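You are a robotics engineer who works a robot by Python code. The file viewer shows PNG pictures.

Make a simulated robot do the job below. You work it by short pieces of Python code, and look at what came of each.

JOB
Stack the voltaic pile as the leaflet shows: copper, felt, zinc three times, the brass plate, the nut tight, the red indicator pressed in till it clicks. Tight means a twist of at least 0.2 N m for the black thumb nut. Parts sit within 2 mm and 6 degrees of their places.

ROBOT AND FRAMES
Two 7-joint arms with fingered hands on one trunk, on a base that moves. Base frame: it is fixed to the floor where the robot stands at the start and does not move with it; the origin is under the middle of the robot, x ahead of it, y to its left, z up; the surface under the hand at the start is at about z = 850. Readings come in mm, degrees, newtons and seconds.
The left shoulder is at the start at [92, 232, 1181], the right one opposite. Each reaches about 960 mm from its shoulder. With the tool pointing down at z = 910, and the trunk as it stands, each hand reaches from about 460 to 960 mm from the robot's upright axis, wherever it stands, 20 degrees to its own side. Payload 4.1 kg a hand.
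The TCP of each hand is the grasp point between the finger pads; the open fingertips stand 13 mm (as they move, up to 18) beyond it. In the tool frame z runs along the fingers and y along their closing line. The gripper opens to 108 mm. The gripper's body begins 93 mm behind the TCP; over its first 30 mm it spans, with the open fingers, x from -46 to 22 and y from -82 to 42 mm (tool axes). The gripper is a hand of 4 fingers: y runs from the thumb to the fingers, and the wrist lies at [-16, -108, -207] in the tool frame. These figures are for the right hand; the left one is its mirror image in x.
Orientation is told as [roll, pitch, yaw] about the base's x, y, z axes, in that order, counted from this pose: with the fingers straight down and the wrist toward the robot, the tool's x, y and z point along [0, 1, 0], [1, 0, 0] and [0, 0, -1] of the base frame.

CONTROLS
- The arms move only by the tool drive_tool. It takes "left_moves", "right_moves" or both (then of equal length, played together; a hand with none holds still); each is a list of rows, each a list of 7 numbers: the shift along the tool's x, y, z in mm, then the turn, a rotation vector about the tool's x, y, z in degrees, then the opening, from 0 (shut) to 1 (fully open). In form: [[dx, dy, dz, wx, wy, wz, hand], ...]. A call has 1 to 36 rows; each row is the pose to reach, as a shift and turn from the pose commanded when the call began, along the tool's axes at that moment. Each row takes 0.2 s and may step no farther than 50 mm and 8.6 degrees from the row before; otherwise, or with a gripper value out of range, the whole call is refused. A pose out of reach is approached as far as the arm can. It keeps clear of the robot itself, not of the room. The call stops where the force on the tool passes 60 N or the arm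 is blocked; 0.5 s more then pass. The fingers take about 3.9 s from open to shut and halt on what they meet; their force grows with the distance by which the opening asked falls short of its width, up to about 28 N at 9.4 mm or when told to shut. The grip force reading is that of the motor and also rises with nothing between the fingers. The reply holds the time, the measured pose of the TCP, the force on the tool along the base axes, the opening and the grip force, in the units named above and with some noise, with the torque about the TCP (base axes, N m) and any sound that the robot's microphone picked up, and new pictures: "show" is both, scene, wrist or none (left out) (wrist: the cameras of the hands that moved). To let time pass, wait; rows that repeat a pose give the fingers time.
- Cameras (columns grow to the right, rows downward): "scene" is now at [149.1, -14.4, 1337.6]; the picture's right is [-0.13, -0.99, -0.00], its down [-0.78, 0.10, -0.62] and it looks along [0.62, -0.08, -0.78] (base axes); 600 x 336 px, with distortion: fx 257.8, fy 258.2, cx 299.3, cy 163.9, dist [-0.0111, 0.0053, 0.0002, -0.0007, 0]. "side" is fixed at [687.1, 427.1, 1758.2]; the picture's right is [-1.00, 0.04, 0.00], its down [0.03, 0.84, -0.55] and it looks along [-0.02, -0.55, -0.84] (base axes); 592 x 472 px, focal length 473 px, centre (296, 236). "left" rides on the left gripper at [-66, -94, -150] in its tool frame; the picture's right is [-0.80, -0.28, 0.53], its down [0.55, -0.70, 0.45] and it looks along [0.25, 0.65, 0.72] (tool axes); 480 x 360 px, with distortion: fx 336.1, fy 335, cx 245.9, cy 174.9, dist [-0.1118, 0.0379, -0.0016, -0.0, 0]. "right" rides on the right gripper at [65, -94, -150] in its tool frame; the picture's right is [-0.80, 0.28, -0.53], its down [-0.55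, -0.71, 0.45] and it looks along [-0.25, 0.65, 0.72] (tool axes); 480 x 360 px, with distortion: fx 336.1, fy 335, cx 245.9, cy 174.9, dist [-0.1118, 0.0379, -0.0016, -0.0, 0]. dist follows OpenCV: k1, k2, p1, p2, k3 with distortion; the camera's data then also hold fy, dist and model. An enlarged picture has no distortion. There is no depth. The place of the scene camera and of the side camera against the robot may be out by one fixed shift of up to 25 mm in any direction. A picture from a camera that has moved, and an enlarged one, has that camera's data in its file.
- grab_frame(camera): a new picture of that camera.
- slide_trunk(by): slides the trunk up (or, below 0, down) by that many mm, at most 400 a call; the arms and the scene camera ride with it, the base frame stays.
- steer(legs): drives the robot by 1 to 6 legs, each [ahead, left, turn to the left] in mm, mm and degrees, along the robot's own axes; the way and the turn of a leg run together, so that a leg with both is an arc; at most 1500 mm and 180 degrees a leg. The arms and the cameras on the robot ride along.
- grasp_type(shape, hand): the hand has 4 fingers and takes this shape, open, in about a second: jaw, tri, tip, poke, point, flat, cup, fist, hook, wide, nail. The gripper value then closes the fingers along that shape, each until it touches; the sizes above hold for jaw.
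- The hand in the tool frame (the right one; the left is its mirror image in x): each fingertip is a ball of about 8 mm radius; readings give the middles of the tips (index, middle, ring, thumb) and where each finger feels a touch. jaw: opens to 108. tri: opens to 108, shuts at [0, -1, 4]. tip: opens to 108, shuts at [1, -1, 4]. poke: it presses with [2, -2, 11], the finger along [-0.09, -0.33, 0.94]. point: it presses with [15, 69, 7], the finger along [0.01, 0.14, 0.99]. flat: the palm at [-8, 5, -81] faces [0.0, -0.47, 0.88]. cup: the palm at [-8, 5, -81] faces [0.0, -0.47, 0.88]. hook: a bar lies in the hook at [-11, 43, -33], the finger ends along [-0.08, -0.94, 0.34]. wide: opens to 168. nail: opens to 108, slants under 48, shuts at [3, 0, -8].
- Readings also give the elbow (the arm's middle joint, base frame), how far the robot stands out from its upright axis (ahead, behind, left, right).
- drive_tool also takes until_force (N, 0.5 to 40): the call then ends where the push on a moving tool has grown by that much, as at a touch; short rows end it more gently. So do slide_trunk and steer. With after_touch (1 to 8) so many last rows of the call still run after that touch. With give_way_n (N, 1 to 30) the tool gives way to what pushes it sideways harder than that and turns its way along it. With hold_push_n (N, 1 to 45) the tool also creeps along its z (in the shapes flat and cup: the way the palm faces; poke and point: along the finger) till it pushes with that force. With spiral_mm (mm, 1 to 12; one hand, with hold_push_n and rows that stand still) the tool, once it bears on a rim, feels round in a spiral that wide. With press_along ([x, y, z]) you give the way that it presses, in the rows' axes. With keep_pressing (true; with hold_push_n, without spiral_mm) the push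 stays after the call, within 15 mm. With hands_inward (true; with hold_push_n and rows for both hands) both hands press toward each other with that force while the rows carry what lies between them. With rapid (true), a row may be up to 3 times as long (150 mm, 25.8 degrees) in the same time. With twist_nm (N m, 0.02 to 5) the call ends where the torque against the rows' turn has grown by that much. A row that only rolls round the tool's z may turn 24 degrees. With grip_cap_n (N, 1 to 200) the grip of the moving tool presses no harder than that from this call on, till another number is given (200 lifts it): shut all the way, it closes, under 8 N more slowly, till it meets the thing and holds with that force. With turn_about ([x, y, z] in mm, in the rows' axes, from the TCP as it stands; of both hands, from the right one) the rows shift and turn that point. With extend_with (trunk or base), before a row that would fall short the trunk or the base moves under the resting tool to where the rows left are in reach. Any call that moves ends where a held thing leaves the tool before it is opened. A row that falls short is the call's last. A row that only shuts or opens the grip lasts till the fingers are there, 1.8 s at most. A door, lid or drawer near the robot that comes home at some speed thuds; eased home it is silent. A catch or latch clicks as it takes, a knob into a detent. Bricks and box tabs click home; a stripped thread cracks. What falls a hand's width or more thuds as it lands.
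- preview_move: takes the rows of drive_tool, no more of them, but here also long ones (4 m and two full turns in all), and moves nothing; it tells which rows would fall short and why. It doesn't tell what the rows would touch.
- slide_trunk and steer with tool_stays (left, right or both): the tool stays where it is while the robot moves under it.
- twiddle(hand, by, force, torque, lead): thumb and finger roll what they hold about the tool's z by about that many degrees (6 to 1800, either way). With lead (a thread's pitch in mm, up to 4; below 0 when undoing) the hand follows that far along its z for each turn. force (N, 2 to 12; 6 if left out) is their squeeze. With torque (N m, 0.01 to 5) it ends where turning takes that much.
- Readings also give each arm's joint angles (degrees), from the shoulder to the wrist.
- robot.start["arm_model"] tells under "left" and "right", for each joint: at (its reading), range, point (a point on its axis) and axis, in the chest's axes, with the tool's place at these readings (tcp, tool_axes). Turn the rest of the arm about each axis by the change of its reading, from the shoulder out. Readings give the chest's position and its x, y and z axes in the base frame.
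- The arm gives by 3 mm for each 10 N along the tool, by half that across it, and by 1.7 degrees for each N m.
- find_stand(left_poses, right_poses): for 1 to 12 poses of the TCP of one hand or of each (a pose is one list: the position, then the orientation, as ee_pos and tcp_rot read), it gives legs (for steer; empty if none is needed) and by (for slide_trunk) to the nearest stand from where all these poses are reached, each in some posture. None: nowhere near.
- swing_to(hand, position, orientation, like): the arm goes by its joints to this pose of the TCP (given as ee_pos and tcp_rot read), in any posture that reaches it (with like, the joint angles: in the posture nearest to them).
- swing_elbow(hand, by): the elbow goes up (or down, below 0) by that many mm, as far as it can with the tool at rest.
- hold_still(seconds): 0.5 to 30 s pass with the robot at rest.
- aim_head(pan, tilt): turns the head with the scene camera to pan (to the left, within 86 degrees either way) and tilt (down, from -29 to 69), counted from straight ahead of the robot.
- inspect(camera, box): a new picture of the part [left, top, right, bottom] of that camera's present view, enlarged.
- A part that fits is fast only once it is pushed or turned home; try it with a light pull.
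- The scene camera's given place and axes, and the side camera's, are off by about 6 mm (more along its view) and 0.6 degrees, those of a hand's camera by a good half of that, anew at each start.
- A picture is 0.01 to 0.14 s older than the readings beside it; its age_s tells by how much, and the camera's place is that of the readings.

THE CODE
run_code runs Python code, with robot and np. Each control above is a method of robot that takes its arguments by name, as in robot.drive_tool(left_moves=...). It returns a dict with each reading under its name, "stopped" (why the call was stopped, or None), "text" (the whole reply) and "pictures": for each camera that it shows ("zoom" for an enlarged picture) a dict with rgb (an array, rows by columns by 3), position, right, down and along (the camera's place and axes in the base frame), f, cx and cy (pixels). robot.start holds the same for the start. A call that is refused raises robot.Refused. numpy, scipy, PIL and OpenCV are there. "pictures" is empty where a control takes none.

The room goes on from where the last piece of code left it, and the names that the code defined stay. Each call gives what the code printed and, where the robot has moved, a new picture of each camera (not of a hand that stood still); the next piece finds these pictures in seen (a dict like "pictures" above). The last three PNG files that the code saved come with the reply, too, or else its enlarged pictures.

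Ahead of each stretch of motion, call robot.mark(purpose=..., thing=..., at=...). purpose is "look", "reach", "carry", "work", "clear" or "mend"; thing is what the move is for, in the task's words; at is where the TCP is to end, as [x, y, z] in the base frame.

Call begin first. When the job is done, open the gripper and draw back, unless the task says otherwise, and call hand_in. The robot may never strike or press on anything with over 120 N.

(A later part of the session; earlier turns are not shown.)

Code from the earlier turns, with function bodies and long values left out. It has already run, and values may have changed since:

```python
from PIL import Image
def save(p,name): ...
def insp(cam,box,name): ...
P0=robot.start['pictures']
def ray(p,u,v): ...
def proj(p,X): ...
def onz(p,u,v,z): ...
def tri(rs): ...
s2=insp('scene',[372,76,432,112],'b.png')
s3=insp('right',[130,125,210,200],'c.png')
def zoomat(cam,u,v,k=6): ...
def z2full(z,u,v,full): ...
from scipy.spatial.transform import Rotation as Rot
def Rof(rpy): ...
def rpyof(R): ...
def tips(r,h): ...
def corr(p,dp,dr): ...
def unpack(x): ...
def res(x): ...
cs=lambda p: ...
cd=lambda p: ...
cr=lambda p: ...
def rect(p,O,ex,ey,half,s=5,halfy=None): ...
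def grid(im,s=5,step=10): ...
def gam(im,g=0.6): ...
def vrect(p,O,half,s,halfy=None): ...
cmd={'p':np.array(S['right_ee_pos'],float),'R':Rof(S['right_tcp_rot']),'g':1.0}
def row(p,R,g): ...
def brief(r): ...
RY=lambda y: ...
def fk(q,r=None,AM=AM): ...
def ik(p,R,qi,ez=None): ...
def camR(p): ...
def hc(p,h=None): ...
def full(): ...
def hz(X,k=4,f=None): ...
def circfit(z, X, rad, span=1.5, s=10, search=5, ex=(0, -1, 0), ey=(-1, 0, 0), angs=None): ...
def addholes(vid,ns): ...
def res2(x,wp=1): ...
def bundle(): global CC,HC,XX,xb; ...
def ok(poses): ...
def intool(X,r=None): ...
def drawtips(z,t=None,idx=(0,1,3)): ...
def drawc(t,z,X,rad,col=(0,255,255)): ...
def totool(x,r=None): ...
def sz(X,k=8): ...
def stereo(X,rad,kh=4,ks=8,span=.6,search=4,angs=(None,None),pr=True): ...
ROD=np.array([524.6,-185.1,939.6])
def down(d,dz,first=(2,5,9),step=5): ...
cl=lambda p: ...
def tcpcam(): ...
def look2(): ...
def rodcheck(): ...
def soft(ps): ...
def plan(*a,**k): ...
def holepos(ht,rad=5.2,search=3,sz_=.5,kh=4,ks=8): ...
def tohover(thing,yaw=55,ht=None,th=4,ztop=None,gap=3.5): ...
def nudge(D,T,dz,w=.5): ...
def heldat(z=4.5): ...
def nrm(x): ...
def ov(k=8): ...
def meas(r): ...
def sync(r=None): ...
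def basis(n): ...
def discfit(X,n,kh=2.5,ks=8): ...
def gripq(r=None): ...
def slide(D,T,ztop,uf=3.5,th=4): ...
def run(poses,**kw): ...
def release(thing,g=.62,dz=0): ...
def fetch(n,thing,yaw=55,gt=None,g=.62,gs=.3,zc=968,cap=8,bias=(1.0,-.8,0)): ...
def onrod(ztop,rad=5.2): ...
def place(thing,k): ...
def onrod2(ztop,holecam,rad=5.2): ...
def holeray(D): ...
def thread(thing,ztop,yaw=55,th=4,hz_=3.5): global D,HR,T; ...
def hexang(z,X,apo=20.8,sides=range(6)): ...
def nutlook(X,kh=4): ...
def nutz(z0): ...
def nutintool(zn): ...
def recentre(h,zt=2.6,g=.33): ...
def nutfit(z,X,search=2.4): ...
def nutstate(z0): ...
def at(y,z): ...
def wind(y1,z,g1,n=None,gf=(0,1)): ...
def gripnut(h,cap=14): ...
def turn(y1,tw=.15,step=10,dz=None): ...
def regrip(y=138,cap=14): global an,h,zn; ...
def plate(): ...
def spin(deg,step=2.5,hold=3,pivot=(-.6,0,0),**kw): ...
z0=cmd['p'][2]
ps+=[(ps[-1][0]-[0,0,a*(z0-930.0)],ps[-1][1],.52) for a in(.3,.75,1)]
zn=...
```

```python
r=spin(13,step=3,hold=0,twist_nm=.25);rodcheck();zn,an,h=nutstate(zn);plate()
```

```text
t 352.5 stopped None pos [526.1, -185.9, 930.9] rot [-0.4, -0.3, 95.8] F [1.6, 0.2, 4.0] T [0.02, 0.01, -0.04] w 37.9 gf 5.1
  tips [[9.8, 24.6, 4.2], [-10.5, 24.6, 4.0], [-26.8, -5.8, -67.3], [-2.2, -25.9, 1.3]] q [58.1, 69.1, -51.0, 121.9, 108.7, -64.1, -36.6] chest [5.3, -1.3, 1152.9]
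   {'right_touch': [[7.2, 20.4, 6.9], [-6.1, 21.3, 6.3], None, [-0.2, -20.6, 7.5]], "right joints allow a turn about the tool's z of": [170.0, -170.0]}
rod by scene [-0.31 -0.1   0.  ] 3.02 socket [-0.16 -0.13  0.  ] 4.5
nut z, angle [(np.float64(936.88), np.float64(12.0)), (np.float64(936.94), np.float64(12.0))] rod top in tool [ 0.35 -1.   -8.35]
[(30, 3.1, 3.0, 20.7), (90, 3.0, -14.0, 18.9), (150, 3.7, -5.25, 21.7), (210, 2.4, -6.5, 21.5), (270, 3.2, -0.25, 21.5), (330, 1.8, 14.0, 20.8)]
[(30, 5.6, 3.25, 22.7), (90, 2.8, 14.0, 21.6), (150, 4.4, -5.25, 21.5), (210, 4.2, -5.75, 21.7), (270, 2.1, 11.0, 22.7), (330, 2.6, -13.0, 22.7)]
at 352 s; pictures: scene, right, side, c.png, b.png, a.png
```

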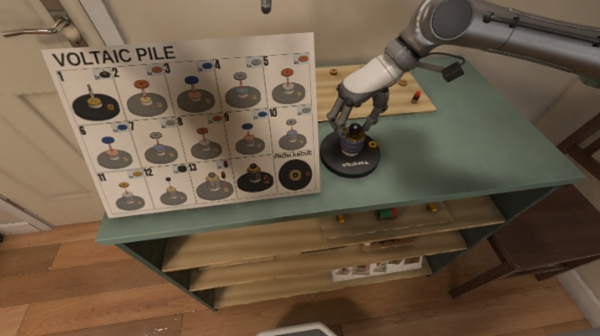

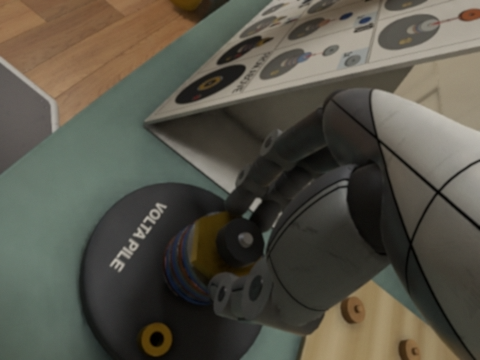

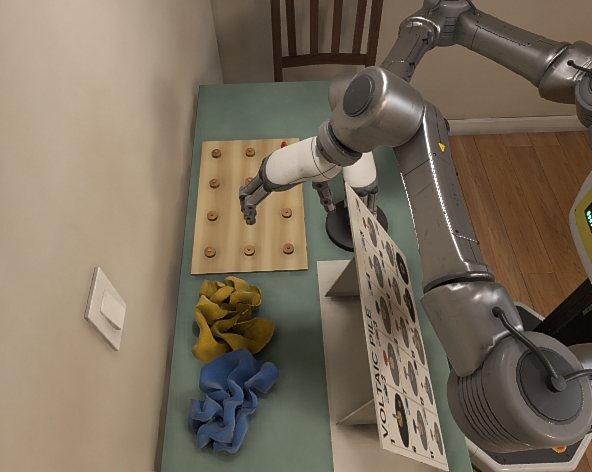

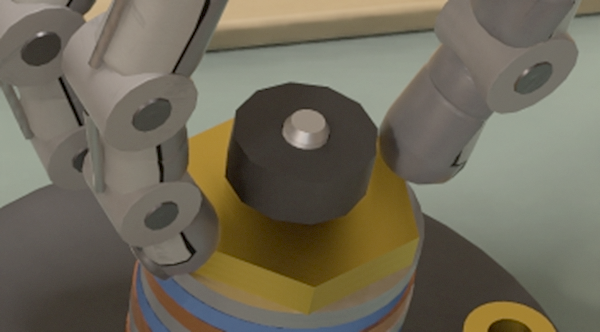

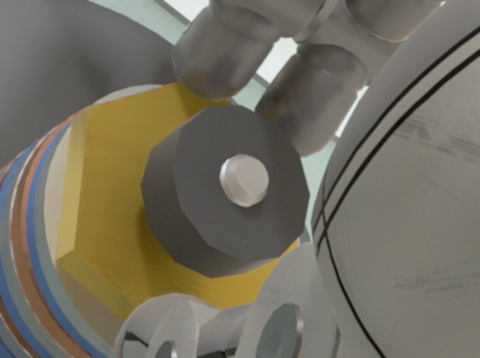

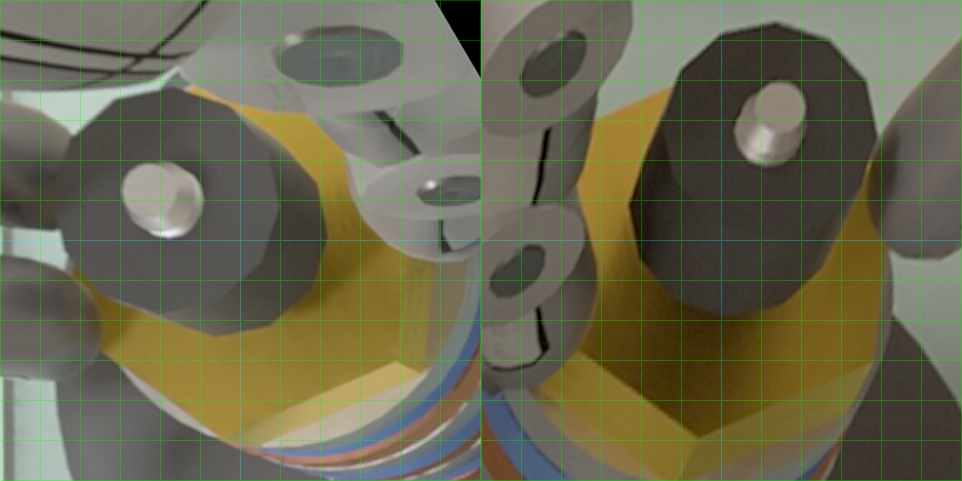

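```python
def tonut(y,cap=14,z=None):
    global zn,an,h
    z=z or zn+2.9
    run([(cmd['p'],cmd['R'],.47)])
    z0=cmd['p'][2];ya=rpyof(cmd['R'])[2];ps=wind(y,z0,.35,n=max(5,int(np.ceil(abs(y-ya)*1.5/7))),gf=(.55,1));n=len(ps)
    ps=[(p+[0,0,(z-z0)*min(1,(k+1)/3)],R,g) for k,(p,R,g) in enumerate(ps)]
    r=run(ps);zn,an,h=nutstate(zn);return gripnut(h,cap)
tonut(72)
r=spin(75,step=8,hold=0,twist_nm=.6);zn,an,h=nutstate(zn);plate()
```

```text
track err [0.25 1.4  2.47]
t 354.2 stopped None pos [525.8, -185.1, 932.2] rot [-0.1, -0.1, 95.7] F [0.0, -0.6, -0.3] T [-0.02, 0.01, 0.02] w 50.9 gf 0.0
  tips [[9.6, 33.0, 4.2], [-10.0, 32.2, 4.3], [-26.5, -7.5, -60.4], [-3.1, -33.9, 1.9]] q [58.3, 68.9, -51.1, 121.7, 108.8, -64.4, -36.4] chest [5.2, -1.4, 1152.8]
   {'left_mean force': [0.05, 0.04, 0.31], 'right_mean force': [0.72, -0.12, 1.86], "right joints allow a turn about the tool's z of": [170.0, -170.0]}
  track err [-1.36 -0.3  -0.41]
t 355.9 stopped None pos [524.1, -187.3, 939.8] rot [0.5, 0.0, 72.1] F [0.1, -0.8, 0.0] T [0.02, -0.01, -0.01] w 40.9 gf 3.8
  tips [[9.8, 28.1, 4.2], [-9.9, 27.4, 4.4], [-27.1, -6.8, -62.0], [-2.0, -25.7, 3.2]] q [55.8, 74.2, -52.7, 131.1, 90.9, -54.5, -5.1] chest [5.1, -1.5, 1152.9]
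   {"right joints allow a turn about the tool's z of": [140.0, -190.0]}
nut z, angle [(np.float64(936.87), np.float64(11.0)), (np.float64(937.05), np.float64(12.0))] rod top in tool [-1.8   1.89 -0.68]
t 357.6 stopped None pos [526.2, -185.7, 938.9] rot [0.2, 0.1, 72.1] F [0.9, 0.9, -0.1] T [0.03, -0.02, 0.01] w 18.3 gf 14.4
  tips [[10.1, 17.3, 3.7], [-8.8, 15.6, 3.7], [-26.6, -6.7, -63.8], [0.1, -17.0, 3.2]] q [56.0, 73.9, -52.7, 130.8, 90.9, -54.6, -5.3] chest [5.3, -1.6, 1152.9]
   {'right_touch': [[6.4, 12.0, 3.6], [-6.8, 10.6, 3.9], None, [-0.3, -12.4, 3.0]], "right joints allow a turn about the tool's z of": [140.0, -190.0]}
t 360.3 stopped None pos [527.3, -185.5, 940.1] rot [0.5, 0.0, 147.0] F [0.0, 2.8, 1.3] T [0.03, 0.02, -0.07] w 17.6 gf 14.3
  tips [[8.7, 16.9, 3.8], [-8.8, 15.6, 3.7], [-27.2, -3.3, -70.2], [0.1, -17.0, 3.2]] q [65.9, 55.6, -51.6, 105.5, 122.8, -97.2, -80.2] chest [5.5, -0.4, 1153.8]
   {'right_touch': [[6.1, 12.4, 4.1], [-7.0, 11.4, 3.9], None, [0.2, -11.5, 2.7]], "right joints allow a turn about the tool's z of": [220.0, -110.0]}
nut z, angle [(np.float64(937.25), np.float64(18.0)), (np.float64(935.74), np.float64(0.0))] rod top in tool [-0.21  1.   -0.96]
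[(30, 2.9, -6.0, 19.1), (90, 2.9, -8.25, 20.3), (150, 4.8, -4.75, 21.4), (210, 2.9, -5.75, 21.5), (270, 4.1, -6.25, 20.9), (330, 1.5, -14.0, 22.3)]
[(30, 1.7, 13.5, 19.3), (90, 2.0, -4.75, 22.6), (150, 2.3, 14.0, 18.9), (210, 5.9, -4.75, 21.7), (270, 3.5, -5.0, 21.0), (330, 2.5, -7.25, 20.4)]
at 360 s; pictures: scene, right, side, c.png, b.png, a.png
```

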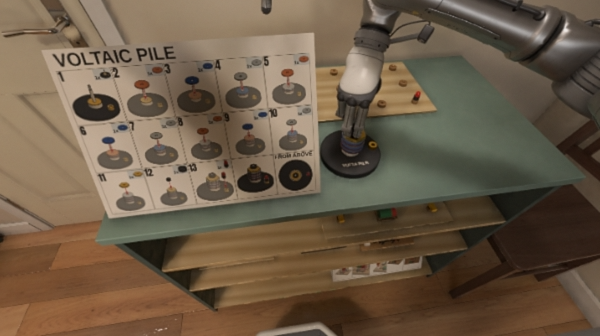

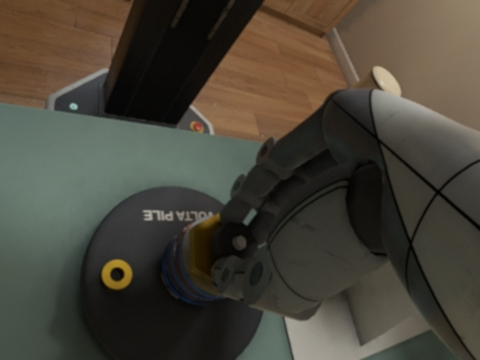

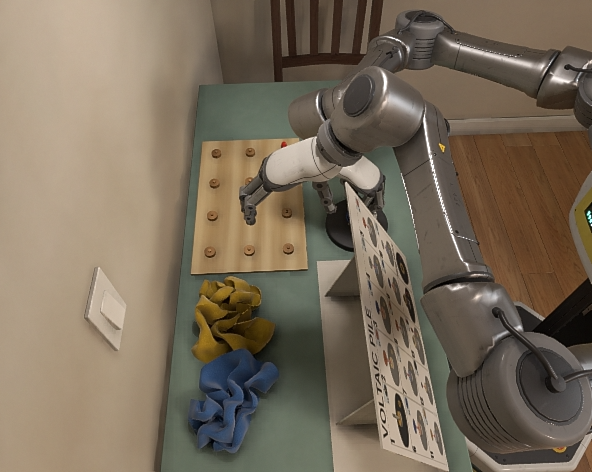

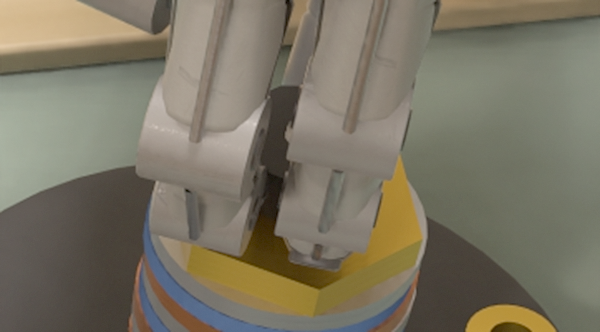

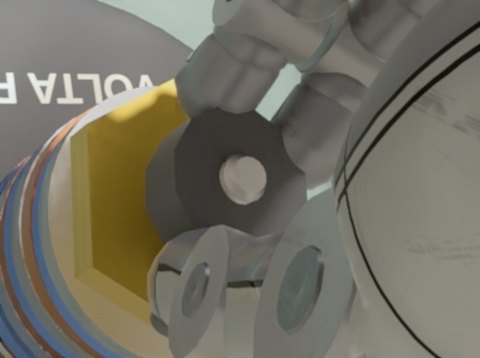

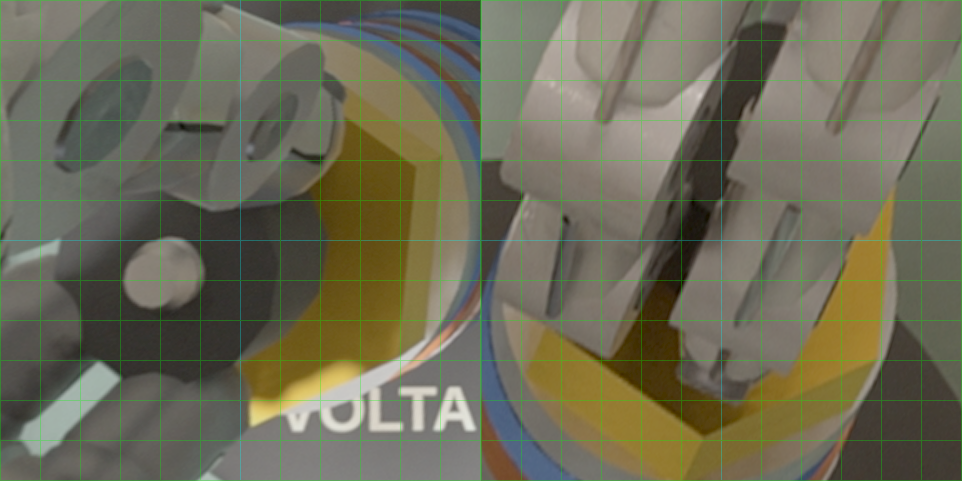

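```python
run([(cmd['p'],cmd['R'],.40)])
z0=cmd['p'][2];p,R=at(145,z0);p=p+R@[-1.2,1.2,0]
ps=[(p-[0,0,a*(z0-928.3)],R,g) for a,g in((0,.46),(.05,.52),(.35,.53),(.75,.53),(1,.53))]
r=run(ps);zn,an,h=nutstate(zn)
p=cmd['p']+cmd['R']@np.r_[(h[:2]-[-.3,-.2])*.7,0]
r=run([(p,cmd['R'],.48),(p,cmd['R'],.2)],grip_cap_n=12);gripq()
r=spin(15,step=3,hold=0,twist_nm=.25);rodcheck();zn,an,h=nutstate(zn);plate()
```

```text
track err [ 0.07 -0.37 -0.27]
t 361.9 stopped None pos [527.7, -186.1, 939.9] rot [0.5, 0.0, 146.9] F [0.3, 0.0, 0.0] T [0.0, 0.0, 0.02] w 42.1 gf 0.0
  tips [[9.2, 29.8, 4.8], [-10.0, 29.6, 4.4], [-27.3, -7.5, -60.6], [-1.6, -29.0, 3.0]] q [65.9, 55.6, -51.6, 105.5, 122.8, -97.2, -80.1] chest [5.3, -0.8, 1153.7]
   {'left_mean force': [0.08, -0.04, -0.24], 'right_mean force': [0.16, 0.87, 0.07], "right joints allow a turn about the tool's z of": [220.0, -110.0]}
  track err [-0.3  -0.39 -1.02]
t 363.7 stopped None pos [526.0, -184.8, 928.2] rot [0.1, 0.2, 145.2] F [-0.4, 0.1, -0.2] T [0.0, 0.01, 0.0] w 56.6 gf 0.1
  tips [[8.7, 35.8, 4.6], [-9.1, 36.8, 3.1], [-27.3, -7.5, -60.6], [-3.3, -36.9, 2.8]] q [64.5, 55.9, -51.6, 106.4, 121.4, -95.2, -79.4] chest [5.3, -0.8, 1153.7]
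   {"right joints allow a turn about the tool's z of": [220.0, -120.0]}
nut z, angle [(np.float64(937.25), np.float64(21.0)), (np.float64(936.29), np.float64(8.0))] rod top in tool [ -1.45  -0.69 -13.24]
t 365.6 stopped None pos [526.3, -183.7, 927.7] rot [-0.2, 0.2, 145.3] F [-0.7, 2.0, 0.2] T [0.04, 0.0, 0.01] w 37.6 gf 11.9
  tips [[9.6, 25.3, 3.9], [-8.6, 24.9, 4.2], [-27.1, -6.8, -66.4], [-1.8, -28.0, 2.8]] q [64.5, 55.8, -51.7, 106.3, 121.3, -95.2, -79.5] chest [5.2, -0.5, 1153.7]
   {'right_touch': [[7.3, 22.0, 5.0], [-5.8, 21.4, 6.8], None, [1.9, -22.0, 3.7]], "right joints allow a turn about the tool's z of": [220.0, -120.0]}
contacts 3 below tip centre by [1.1 2.6 0.9]
t 367.5 stopped None pos [525.6, -182.3, 927.9] rot [-0.2, 0.1, 159.7] F [0.0, 7.1, -1.0] T [0.05, -0.01, -0.16] w 36.9 gf 12.4
  tips [[9.6, 25.3, 3.9], [-9.8, 24.7, 4.5], [-27.3, -4.3, -70.8], [-1.9, -26.2, 3.3]] q [68.0, 53.1, -55.3, 103.8, 122.6, -101.7, -90.7] chest [5.5, 0.9, 1153.7]
   {'right_touch': [[7.3, 21.1, 4.0], [-6.2, 22.8, 9.6], None, [-0.1, -20.3, 2.5]], "right joints allow a turn about the tool's z of": [230.0, -100.0]}
rod by scene [ 1.31 -4.    0.  ] 2.97 socket [-0.2  -0.19  0.  ] 4.51
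nut z, angle [(np.float64(937.1), np.float64(21.0)), (np.float64(937.05), np.float64(6.0))] rod top in tool [  0.89   1.02 -11.04]
[(30, 3.4, 13.25, 21.9), (90, 3.2, -14.0, 19.6), (150, 1.7, 0.0, 21.2), (210, 1.9, -12.75, 21.5), (270, 2.1, -7.75, 19.0), (330, 1.7, -12.25, 20.6)]
[(30, 2.7, -6.75, 18.9), (90, 3.4, -2.5, 22.6), (150, 2.8, 14.0, 22.3), (210, 3.9, 0.25, 21.9), (270, 3.7, 0.0, 21.6), (330, 2.0, -1.5, 20.8)]
at 368 s; pictures: scene, right, side, c.png, b.png, a.png
```

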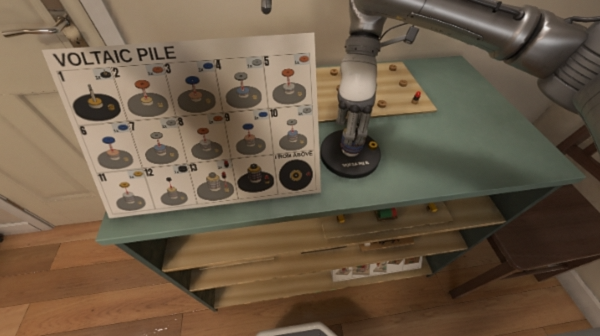

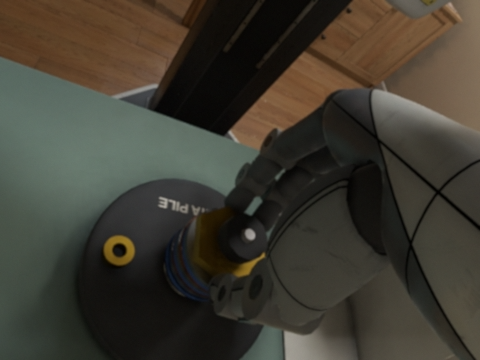

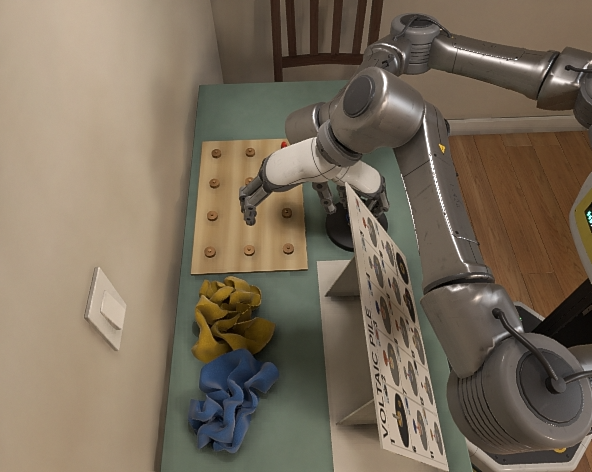

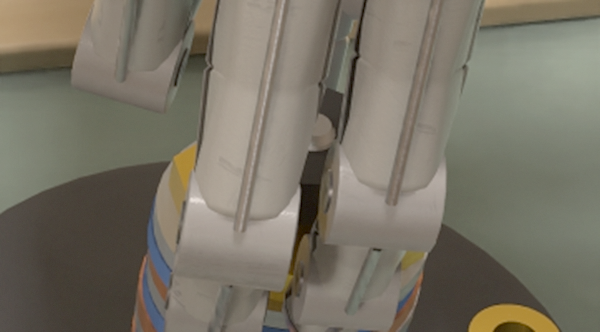

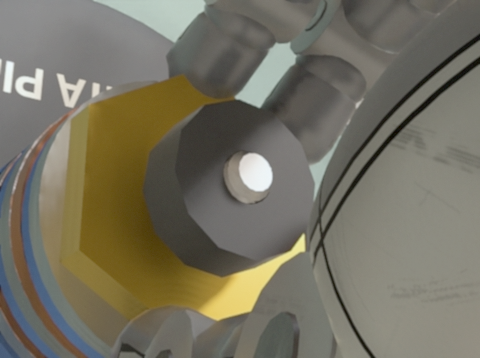

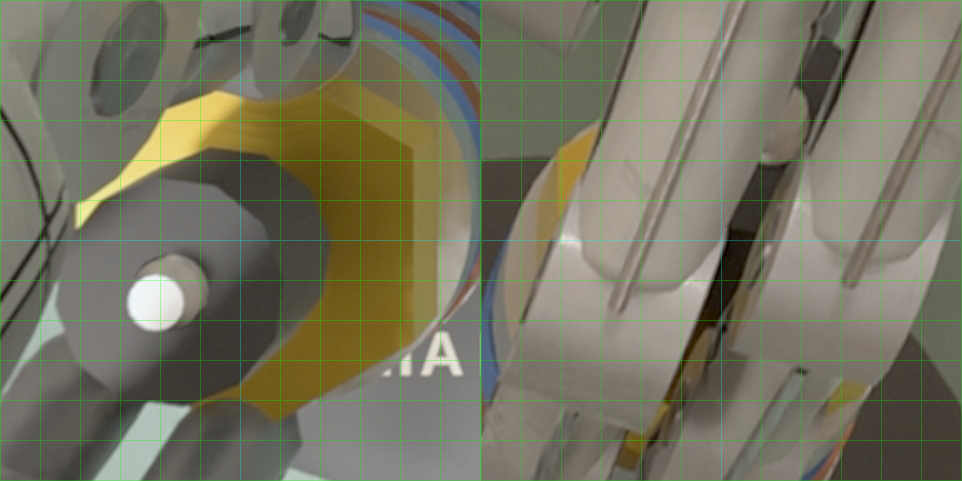

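```python
c=cmd['p']+cmd['R']@np.array([-.6,0,0]);ps=[]
for k,(a,dy) in enumerate([(1.5,1.5),(4,2.8),(6.5,3.2),(9,3.4)]):
    M=Rot.from_euler('z',a,degrees=True).as_matrix();ps.append((c+M@(cmd['p']-c)+[0,dy,0],M@cmd['R'],cmd['g']))
if ok(ps):
    r=run(ps,twist_nm=.2,grip_cap_n=15);zn,an,h=nutstate(zn);plate()
```

```text
t 368.8 stopped None pos [526.0, -181.4, 928.2] rot [0.0, 0.0, 168.8] F [-1.4, 2.4, 0.1] T [0.03, -0.01, -0.09] w 36.9 gf 15.4
  tips [[9.6, 25.3, 3.9], [-9.2, 25.1, 4.4], [-27.3, -4.3, -70.8], [-2.1, -25.0, 3.1]] q [72.8, 52.3, -61.7, 102.9, 123.9, -102.7, -98.8] chest [5.2, 0.4, 1154.1]
   {'right_touch': [[9.0, 20.9, 3.9], [-4.9, 20.7, 8.5], None, [0.1, -19.9, 3.5]], "right joints allow a turn about the tool's z of": [240.0, -90.0]}
nut z, angle [(np.float64(937.29), np.float64(23.0)), (np.float64(938.68), np.float64(23.0))] rod top in tool [  3.18  -0.54 -12.  ]
[(30, 3.7, 8.5, 19.9), (90, 2.3, 7.0, 20.6), (150, 1.6, -13.75, 20.7), (210, 1.8, -7.0, 22.3), (270, 1.8, 14.0, 19.4), (330, 1.4, -10.5, 20.0)]
[(30, 4.1, 1.0, 19.2), (90, 4.3, -4.25, 20.7), (150, 2.2, 14.0, 22.7), (210, 4.0, 7.0, 21.7), (270, 3.6, 7.75, 21.4), (330, 2.5, 6.75, 20.5)]
at 369 s; pictures: scene, right, side, c.png, b.png, a.png
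```

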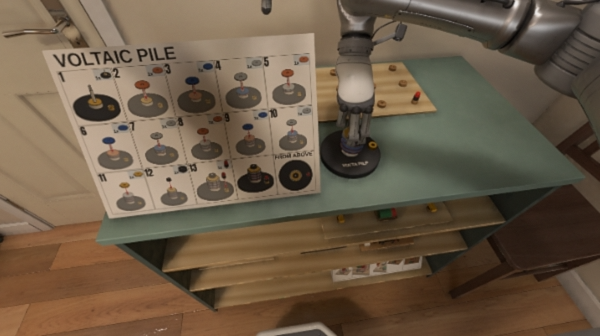

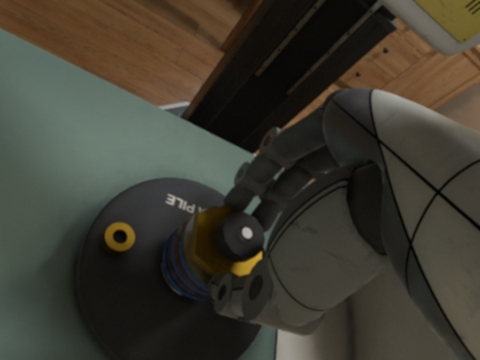

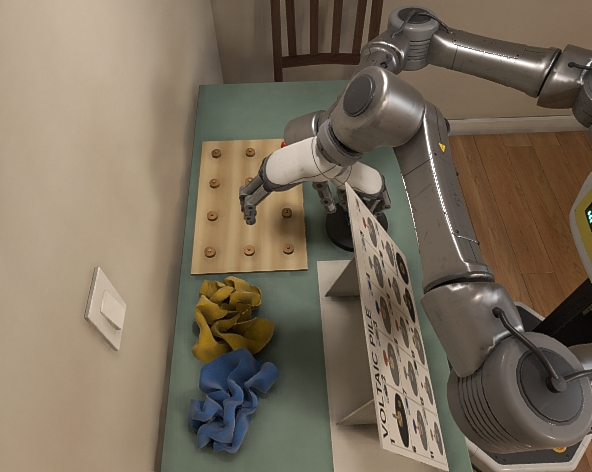

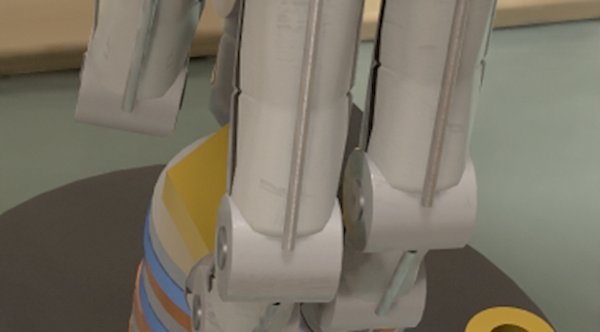

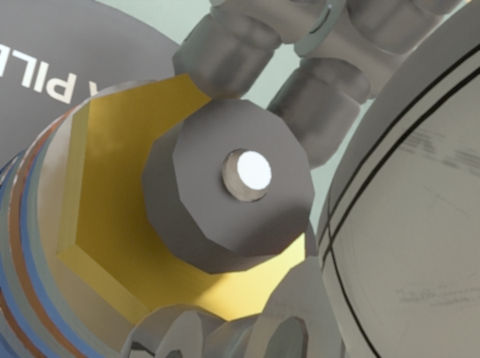

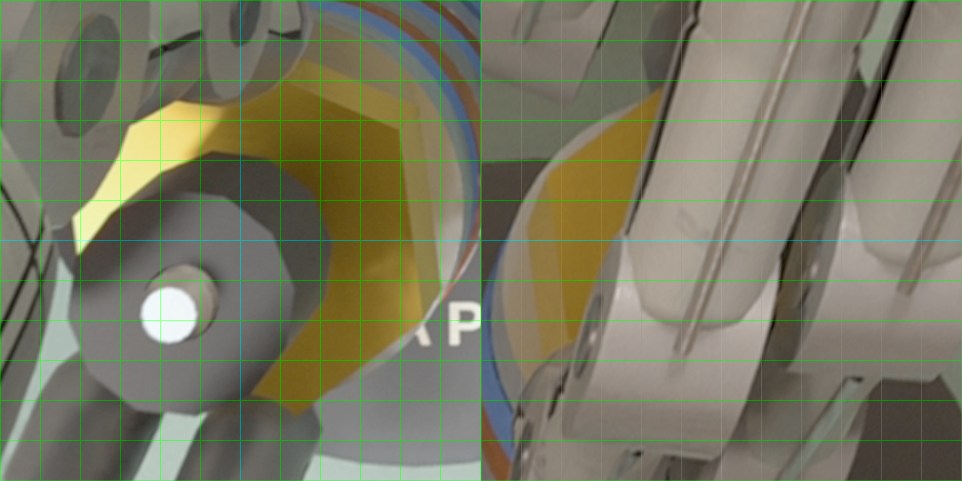

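```python
robot.mark(purpose='work',thing='black thumb nut',at=[525.5,-185,940])
zn=937.2
def tonut(y,cap=14,z=None):
    global zn,an,h
    z=z or zn+2.9
    run([(cmd['p'],cmd['R'],.47)])
    z0=cmd['p'][2];ya=rpyof(cmd['R'])[2];ps=wind(y,z0,.36,n=max(5,int(np.ceil(abs(y-ya)*1.5/7))),gf=(.55,1));n=len(ps)
    ps=[(p+[0,1.5*(k+1)/n,(z-z0)*min(1,(k+1)/3)],R,g) for k,(p,R,g) in enumerate(ps)]
    r=run(ps);zn,an,h=nutstate(zn);return gripnut(h,cap)
tonut(143,cap=24)
r=spin(-125,step=8,hold=0,twist_nm=.3);rodcheck();zn,an,h=nutstate(zn-.3);plate()
```

```text
track err [-0.48 -0.25 -0.56]
t 370.3 stopped None pos [527.2, -182.0, 926.6] rot [-0.1, 0.1, 168.8] F [0.2, 0.8, 0.4] T [0.0, -0.03, 0.03] w 51.0 gf 0.1
  tips [[10.3, 32.7, 3.6], [-8.6, 32.6, 3.9], [-26.4, -6.8, -61.2], [-3.3, -34.4, 3.8]] q [73.1, 52.4, -61.9, 102.8, 124.1, -102.8, -99.0] chest [5.2, -0.6, 1152.9]
   {'left_mean force': [0.21, -0.08, -0.1], 'right_mean force': [-0.55, 1.01, 0.17], "right joints allow a turn about the tool's z of": [240.0, -90.0]}
  track err [0.07 0.04 0.65]
t 372.0 stopped None pos [525.8, -185.0, 940.3] rot [0.0, 0.0, 143.1] F [0.0, 0.5, 0.4] T [-0.02, -0.01, 0.01] w 41.3 gf 6.0
  tips [[10.0, 27.0, 4.4], [-9.2, 27.3, 3.9], [-27.3, -8.9, -59.3], [-2.3, -25.4, 2.4]] q [70.8, 59.2, -59.2, 106.3, 125.9, -90.0, -80.5] chest [5.1, -0.8, 1152.9]
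   {"right joints allow a turn about the tool's z of": [210.0, -120.0]}
nut z, angle [(np.float64(937.21), np.float64(22.0)), (np.float64(937.29), np.float64(23.0))] rod top in tool [-0.98  1.52  1.6 ]
t 373.5 stopped None pos [527.4, -185.1, 941.0] rot [-0.1, 0.0, 143.2] F [2.4, -0.1, -1.1] T [-0.01, -0.02, 0.01] w 18.3 gf 24.2
  tips [[11.3, 16.2, 4.1], [-9.5, 14.6, 3.0], [-27.9, -6.9, -66.0], [0.5, -15.8, 3.1]] q [70.8, 59.1, -59.2, 106.3, 125.8, -89.9, -80.5] chest [5.7, -0.8, 1152.9]
   {'right_touch': [[7.3, 12.7, 3.7], [-7.1, 10.6, 3.8], None, [0.2, -11.9, 3.0]], "right joints allow a turn about the tool's z of": [210.0, -120.0]}
t 377.2 stopped None pos [524.0, -185.0, 940.6] rot [-0.1, -0.3, 18.5] F [-0.9, -4.3, -1.0] T [0.0, -0.02, 0.23] w 17.1 gf 23.5
  tips [[9.7, 15.1, 3.7], [-9.5, 14.6, 3.0], [-27.2, -4.3, -70.7], [0.3, -16.9, 3.0]] q [59.2, 72.4, -66.2, 144.0, 44.1, -71.6, 72.9] chest [5.9, -2.6, 1153.2]
   {'right_touch': [[5.4, 12.2, 4.7], [-8.8, 11.1, 3.3], None, [1.1, -11.6, 2.9]], "right joints allow a turn about the tool's z of": [90.0, -240.0]}
rod by scene [-0.42 -0.1   0.  ] 3.02 socket [-0.23 -0.16  0.  ] 4.5
nut z, angle [(np.float64(936.68), np.float64(20.0)), (np.float64(936.79), np.float64(21.0))] rod top in tool [-0.99  0.15  0.21]
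[(30, 2.2, 14.0, 21.9), (90, 3.3, 5.0, 20.7), (150, 4.1, 4.25, 21.5), (210, 3.3, 11.5, 21.0), (270, 2.5, -4.75, 22.6), (330, 1.9, 3.75, 21.0)]
[(30, 2.4, -6.5, 21.4), (90, 4.4, 4.25, 21.5), (150, 4.3, 4.25, 21.7), (210, 1.7, 1.25, 22.3), (270, 2.7, 9.0, 19.9), (330, 2.8, 14.0, 21.7)]
at 377 s; pictures: scene, right, side, c.png, b.png, a.png
```

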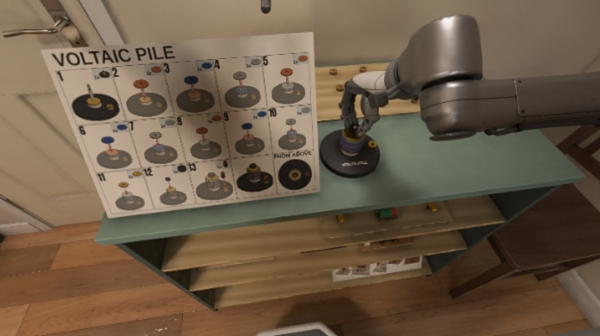

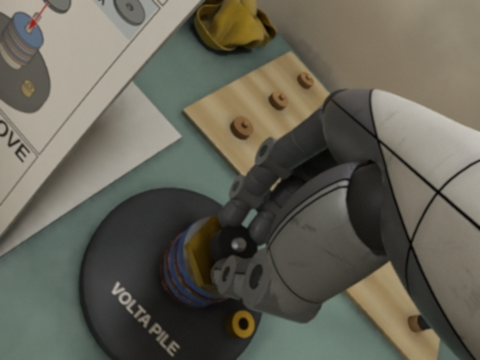

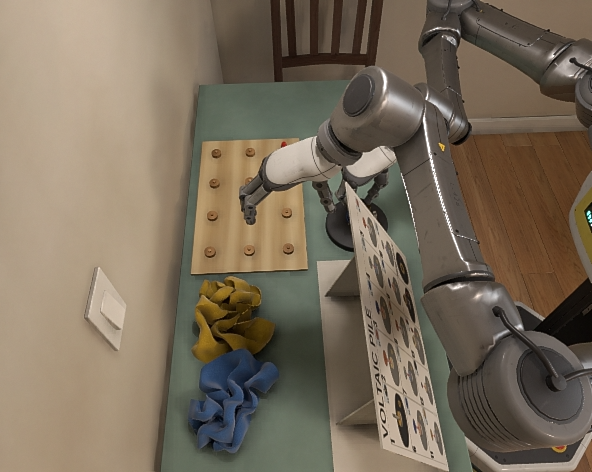

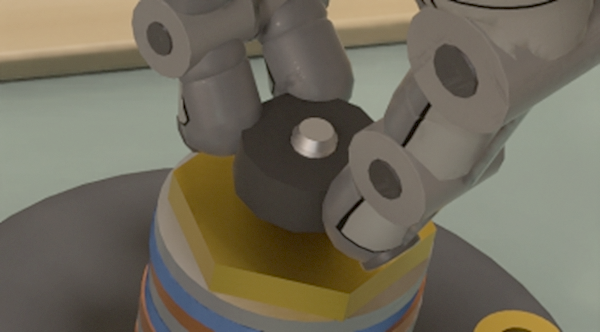

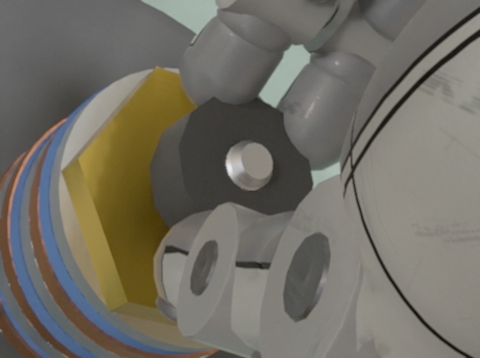

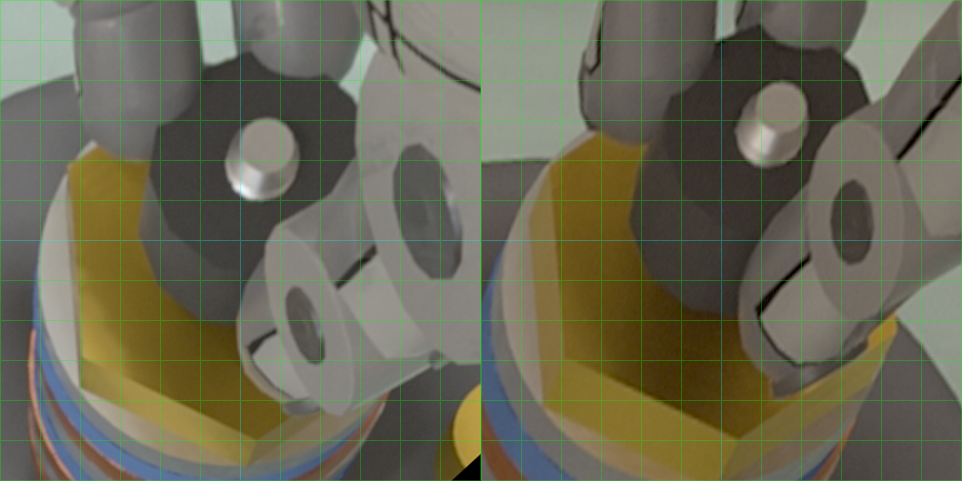

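```python
run([(cmd['p']+[0,-1,0],cmd['R'],.35)])
ps=wind(110,zn+2.9,.36);ps=[(p+[0,1.2*(k+1)/len(ps),0],R,g) for k,(p,R,g) in enumerate(ps)]
run(ps);zn,an,h=nutstate(zn);gripnut(h,26)
r=spin(-70,step=7,hold=0,twist_nm=.36);print(r['text'][-250:]);rodcheck();zn,an,h=nutstate(zn-.2);plate()
```

```text
track err [ 1.44 -0.11  0.39]
t 377.9 stopped None pos [526.5, -184.4, 939.9] rot [0.0, -0.1, 18.1] F [0.0, -1.2, -0.5] T [-0.01, -0.01, -0.04] w 21.4 gf 0.0
  tips [[9.2, 17.4, 4.0], [-9.8, 16.6, 4.3], [-27.2, -4.3, -70.7], [-0.4, -19.8, 3.4]] q [59.3, 72.3, -66.2, 143.9, 44.2, -71.9, 73.2] chest [5.9, -1.7, 1153.5]
   {'right_touch': [[5.7, 11.7, 4.1], [-6.9, 10.6, 4.0], None, [0.8, -12.4, 2.7]], "right joints allow a turn about the tool's z of": [90.0, -240.0]}
  track err [-0.85  0.92 -0.23]
t 379.9 stopped None pos [525.0, -185.5, 939.0] rot [-0.3, -0.1, 110.0] F [-0.8, -0.6, 0.2] T [-0.02, 0.0, 0.0] w 39.1 gf 0.0
  tips [[9.3, 27.1, 3.8], [-9.7, 27.6, 4.3], [-27.4, -8.1, -58.6], [-2.3, -27.0, 2.7]] q [70.1, 69.5, -63.0, 116.5, 121.2, -66.0, -54.7] chest [6.2, -1.5, 1153.5]
   {"right joints allow a turn about the tool's z of": [180.0, -150.0]}
nut z, angle [(np.float64(936.65), np.float64(21.0)), (np.float64(936.84), np.float64(20.0))] rod top in tool [-0.78 -0.64  0.11]
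t 381.6 stopped None pos [526.7, -186.0, 939.2] rot [-0.2, 0.0, 109.8] F [-0.2, 0.5, 0.7] T [-0.03, 0.01, -0.04] w 18.8 gf 26.0
  tips [[10.2, 16.1, 3.8], [-10.7, 15.3, 3.2], [-26.8, -7.3, -66.3], [0.3, -15.6, 2.2]] q [70.1, 69.4, -63.2, 116.3, 121.1, -66.1, -54.7] chest [6.3, -1.7, 1153.5]
   {'right_touch': [[8.3, 12.0, 4.2], [-7.3, 10.8, 2.2], None, [-1.5, -10.5, 1.7]], "right joints allow a turn about the tool's z of": [180.0, -150.0]}
t 386.1 stopped None pos [523.6, -186.8, 938.7] rot [0.1, 0.0, 40.4] F [-2.1, -1.0, 1.0] T [-0.01, 0.0, 0.37] w 16.8 gf 26.2
  tips [[9.7, 13.9, 3.0], [-7.7, 14.4, 3.5], [-27.3, -5.0, -70.3], [0.4, -16.5, 1.9]] q [62.2, 77.7, -68.9, 140.2, 56.3, -52.8, 46.7] chest [4.2, -1.6, 1153.9]
   {'right_touch': [[7.3, 11.6, 3.4], [-5.9, 10.8, 4.0], None, [0.6, -11.9, 2.1]], "right joints allow a turn about the tool's z of": [110.0, -220.0]}
 (down, up): [-660.0, 280.0]
robot x, y, heading: [0.4, 0.6, -0.4]
stands out: [756.0, 289.0, 362.0, 639.0]
chest position: [4.2, -1.6, 1153.9]
chest axes: [[1.0, 0.0, -0.0042], [0.0, 1.0, 0.0016], [0.0042, -0.0016, 1.0]]
head pan, tilt: [-7.3, 51.2]
rod by scene [-0.4  -0.19  0.  ] 3.02 socket [-0.24 -0.24  0.  ] 4.5
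nut z, angle [(np.float64(936.69), np.float64(2.0)), (np.float64(936.68), np.float64(1.0))] rod top in tool [-0.23 -0.15 -1.61]
[(30, 1.6, 13.5, 20.6), (90, 3.9, 1.25, 20.7), (150, 4.3, 0.75, 21.6), (210, 3.0, -0.25, 21.9), (270, 2.5, 11.5, 21.3), (330, 1.8, -2.0, 21.0)]
[(30, 2.5, -14.0, 21.8), (90, 4.1, 1.25, 20.4), (150, 4.3, 1.0, 21.5), (210, 2.7, 0.75, 21.8), (270, 1.3, -12.5, 22.7), (330, 2.8, -2.0, 21.2)]
at 386 s; pictures: scene, right, side, c.png, b.png, a.png
```

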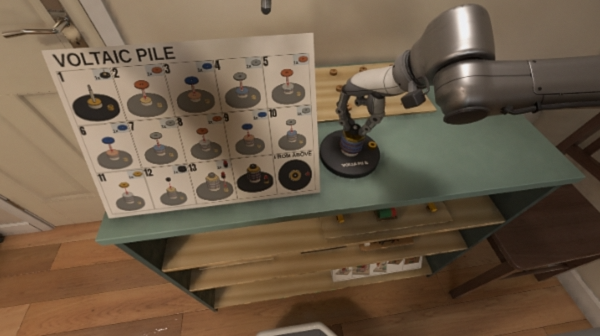

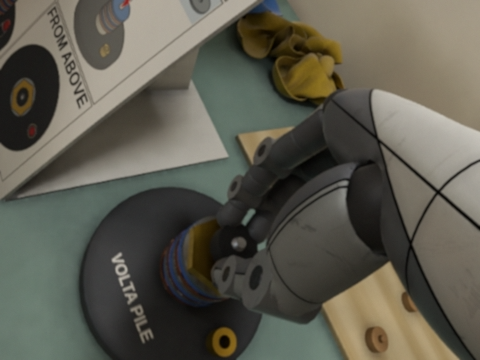

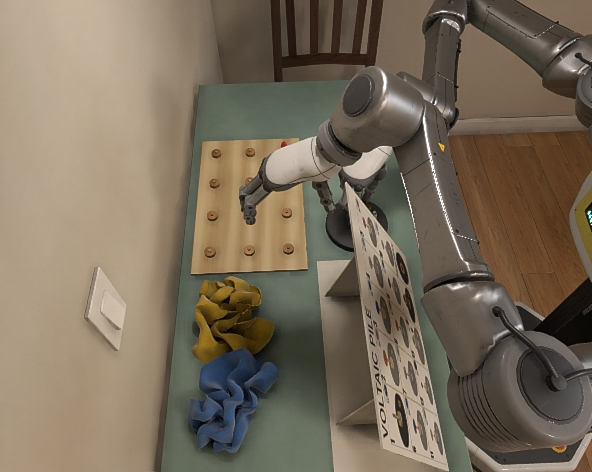

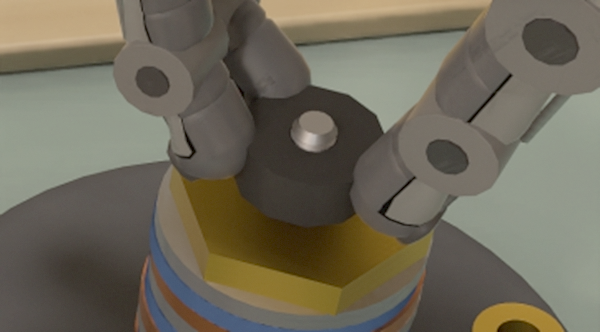

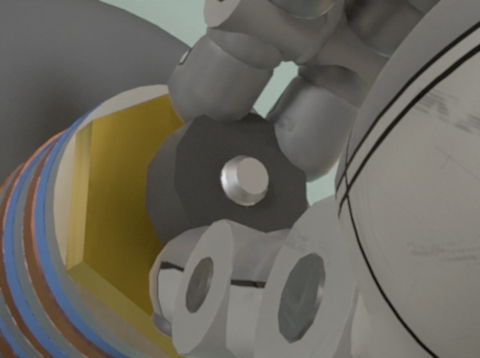

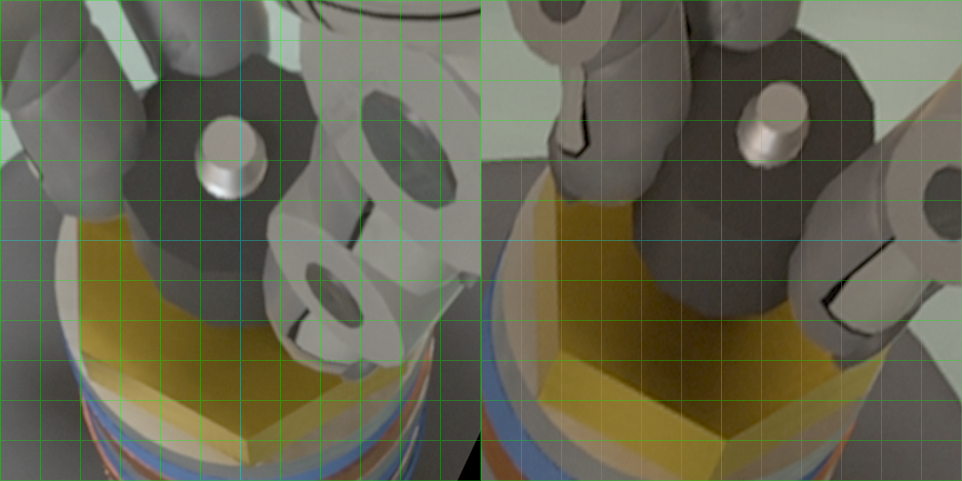

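```python
p1=cmd['p']+[0,0,30]
robot.mark(purpose='clear',thing='black thumb nut',at=list(p1+[25,-35,8]))
run([(cmd['p'],cmd['R'],.40)])
run(plan([p1,p1+[25,-35,8]],g1=.7,blend=12,vmax=20,acc=7,gfrac=(0,1)))
robot.mark(purpose='reach',thing='red indicator',at=[683,-413,881])
r=robot.grasp_type(shape='tip',hand='right');last=r;cmd['g']=1.
IB,e=tri([ray(cs(s2),438,170),ray(hc(s3),226,249)]);print(IB,e)
zd=cd(zoomat('side',*proj(cd(P0['side']),IB-[0,0,10])[0],14));zs=cs(sz(IB-[0,0,10],12))
X=np.r_[IB[:2],875]
Image.fromarray(np.hstack([grid(gam(vrect(z,X,14,12,25),.5),12,5) for z in(cs(s2),zs,zd,hc(s3))])).save('a.png')
Image.fromarray(gam(sz(ROD-[0,0,40],7)['rgb'])).save('b.png')
lz=zoomat('scene',224,175,14);Image.fromarray(gam(lz['rgb'])).save('c.png')
```

```text
track err [-0.48  0.45 -0.18]
t 387.5 stopped None pos [525.0, -185.0, 939.1] rot [0.1, -0.1, 40.2] F [0.0, -0.5, 0.0] T [-0.01, 0.02, 0.03] w 43.9 gf 0.1
  tips [[9.6, 28.6, 3.5], [-8.9, 28.8, 3.7], [-27.3, -7.1, -61.2], [-2.9, -30.2, 2.6]] q [62.2, 77.6, -68.8, 140.3, 55.9, -53.1, 47.3] chest [4.3, -1.3, 1153.9]
   {'left_mean force': [-0.09, -0.07, -0.12], 'right_mean force': [-0.49, -0.46, -0.85], "right joints allow a turn about the tool's z of": [110.0, -220.0]}
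  track err [-0.18 -0.65  0.52]
t 389.3 stopped None pos [550.5, -221.1, 977.8] rot [0.1, -0.1, 40.2] F [1.0, 0.6, 0.3] T [0.01, 0.01, -0.01] w 72.8 gf 0.1
  tips [[9.9, 44.7, 4.4], [-9.5, 45.2, 3.5], [-27.3, -7.1, -60.2], [-5.0, -45.6, 3.7]] q [68.2, 83.0, -67.9, 136.0, 69.8, -50.0, 37.4] chest [4.9, -1.7, 1150.9]
   {"right joints allow a turn about the tool's z of": [120.0, -210.0]}
[ 682.25 -413.13  886.05] [0.0, 0.0]
at 391 s; pictures: scene, right, side, a.png, b.png, c.png
```

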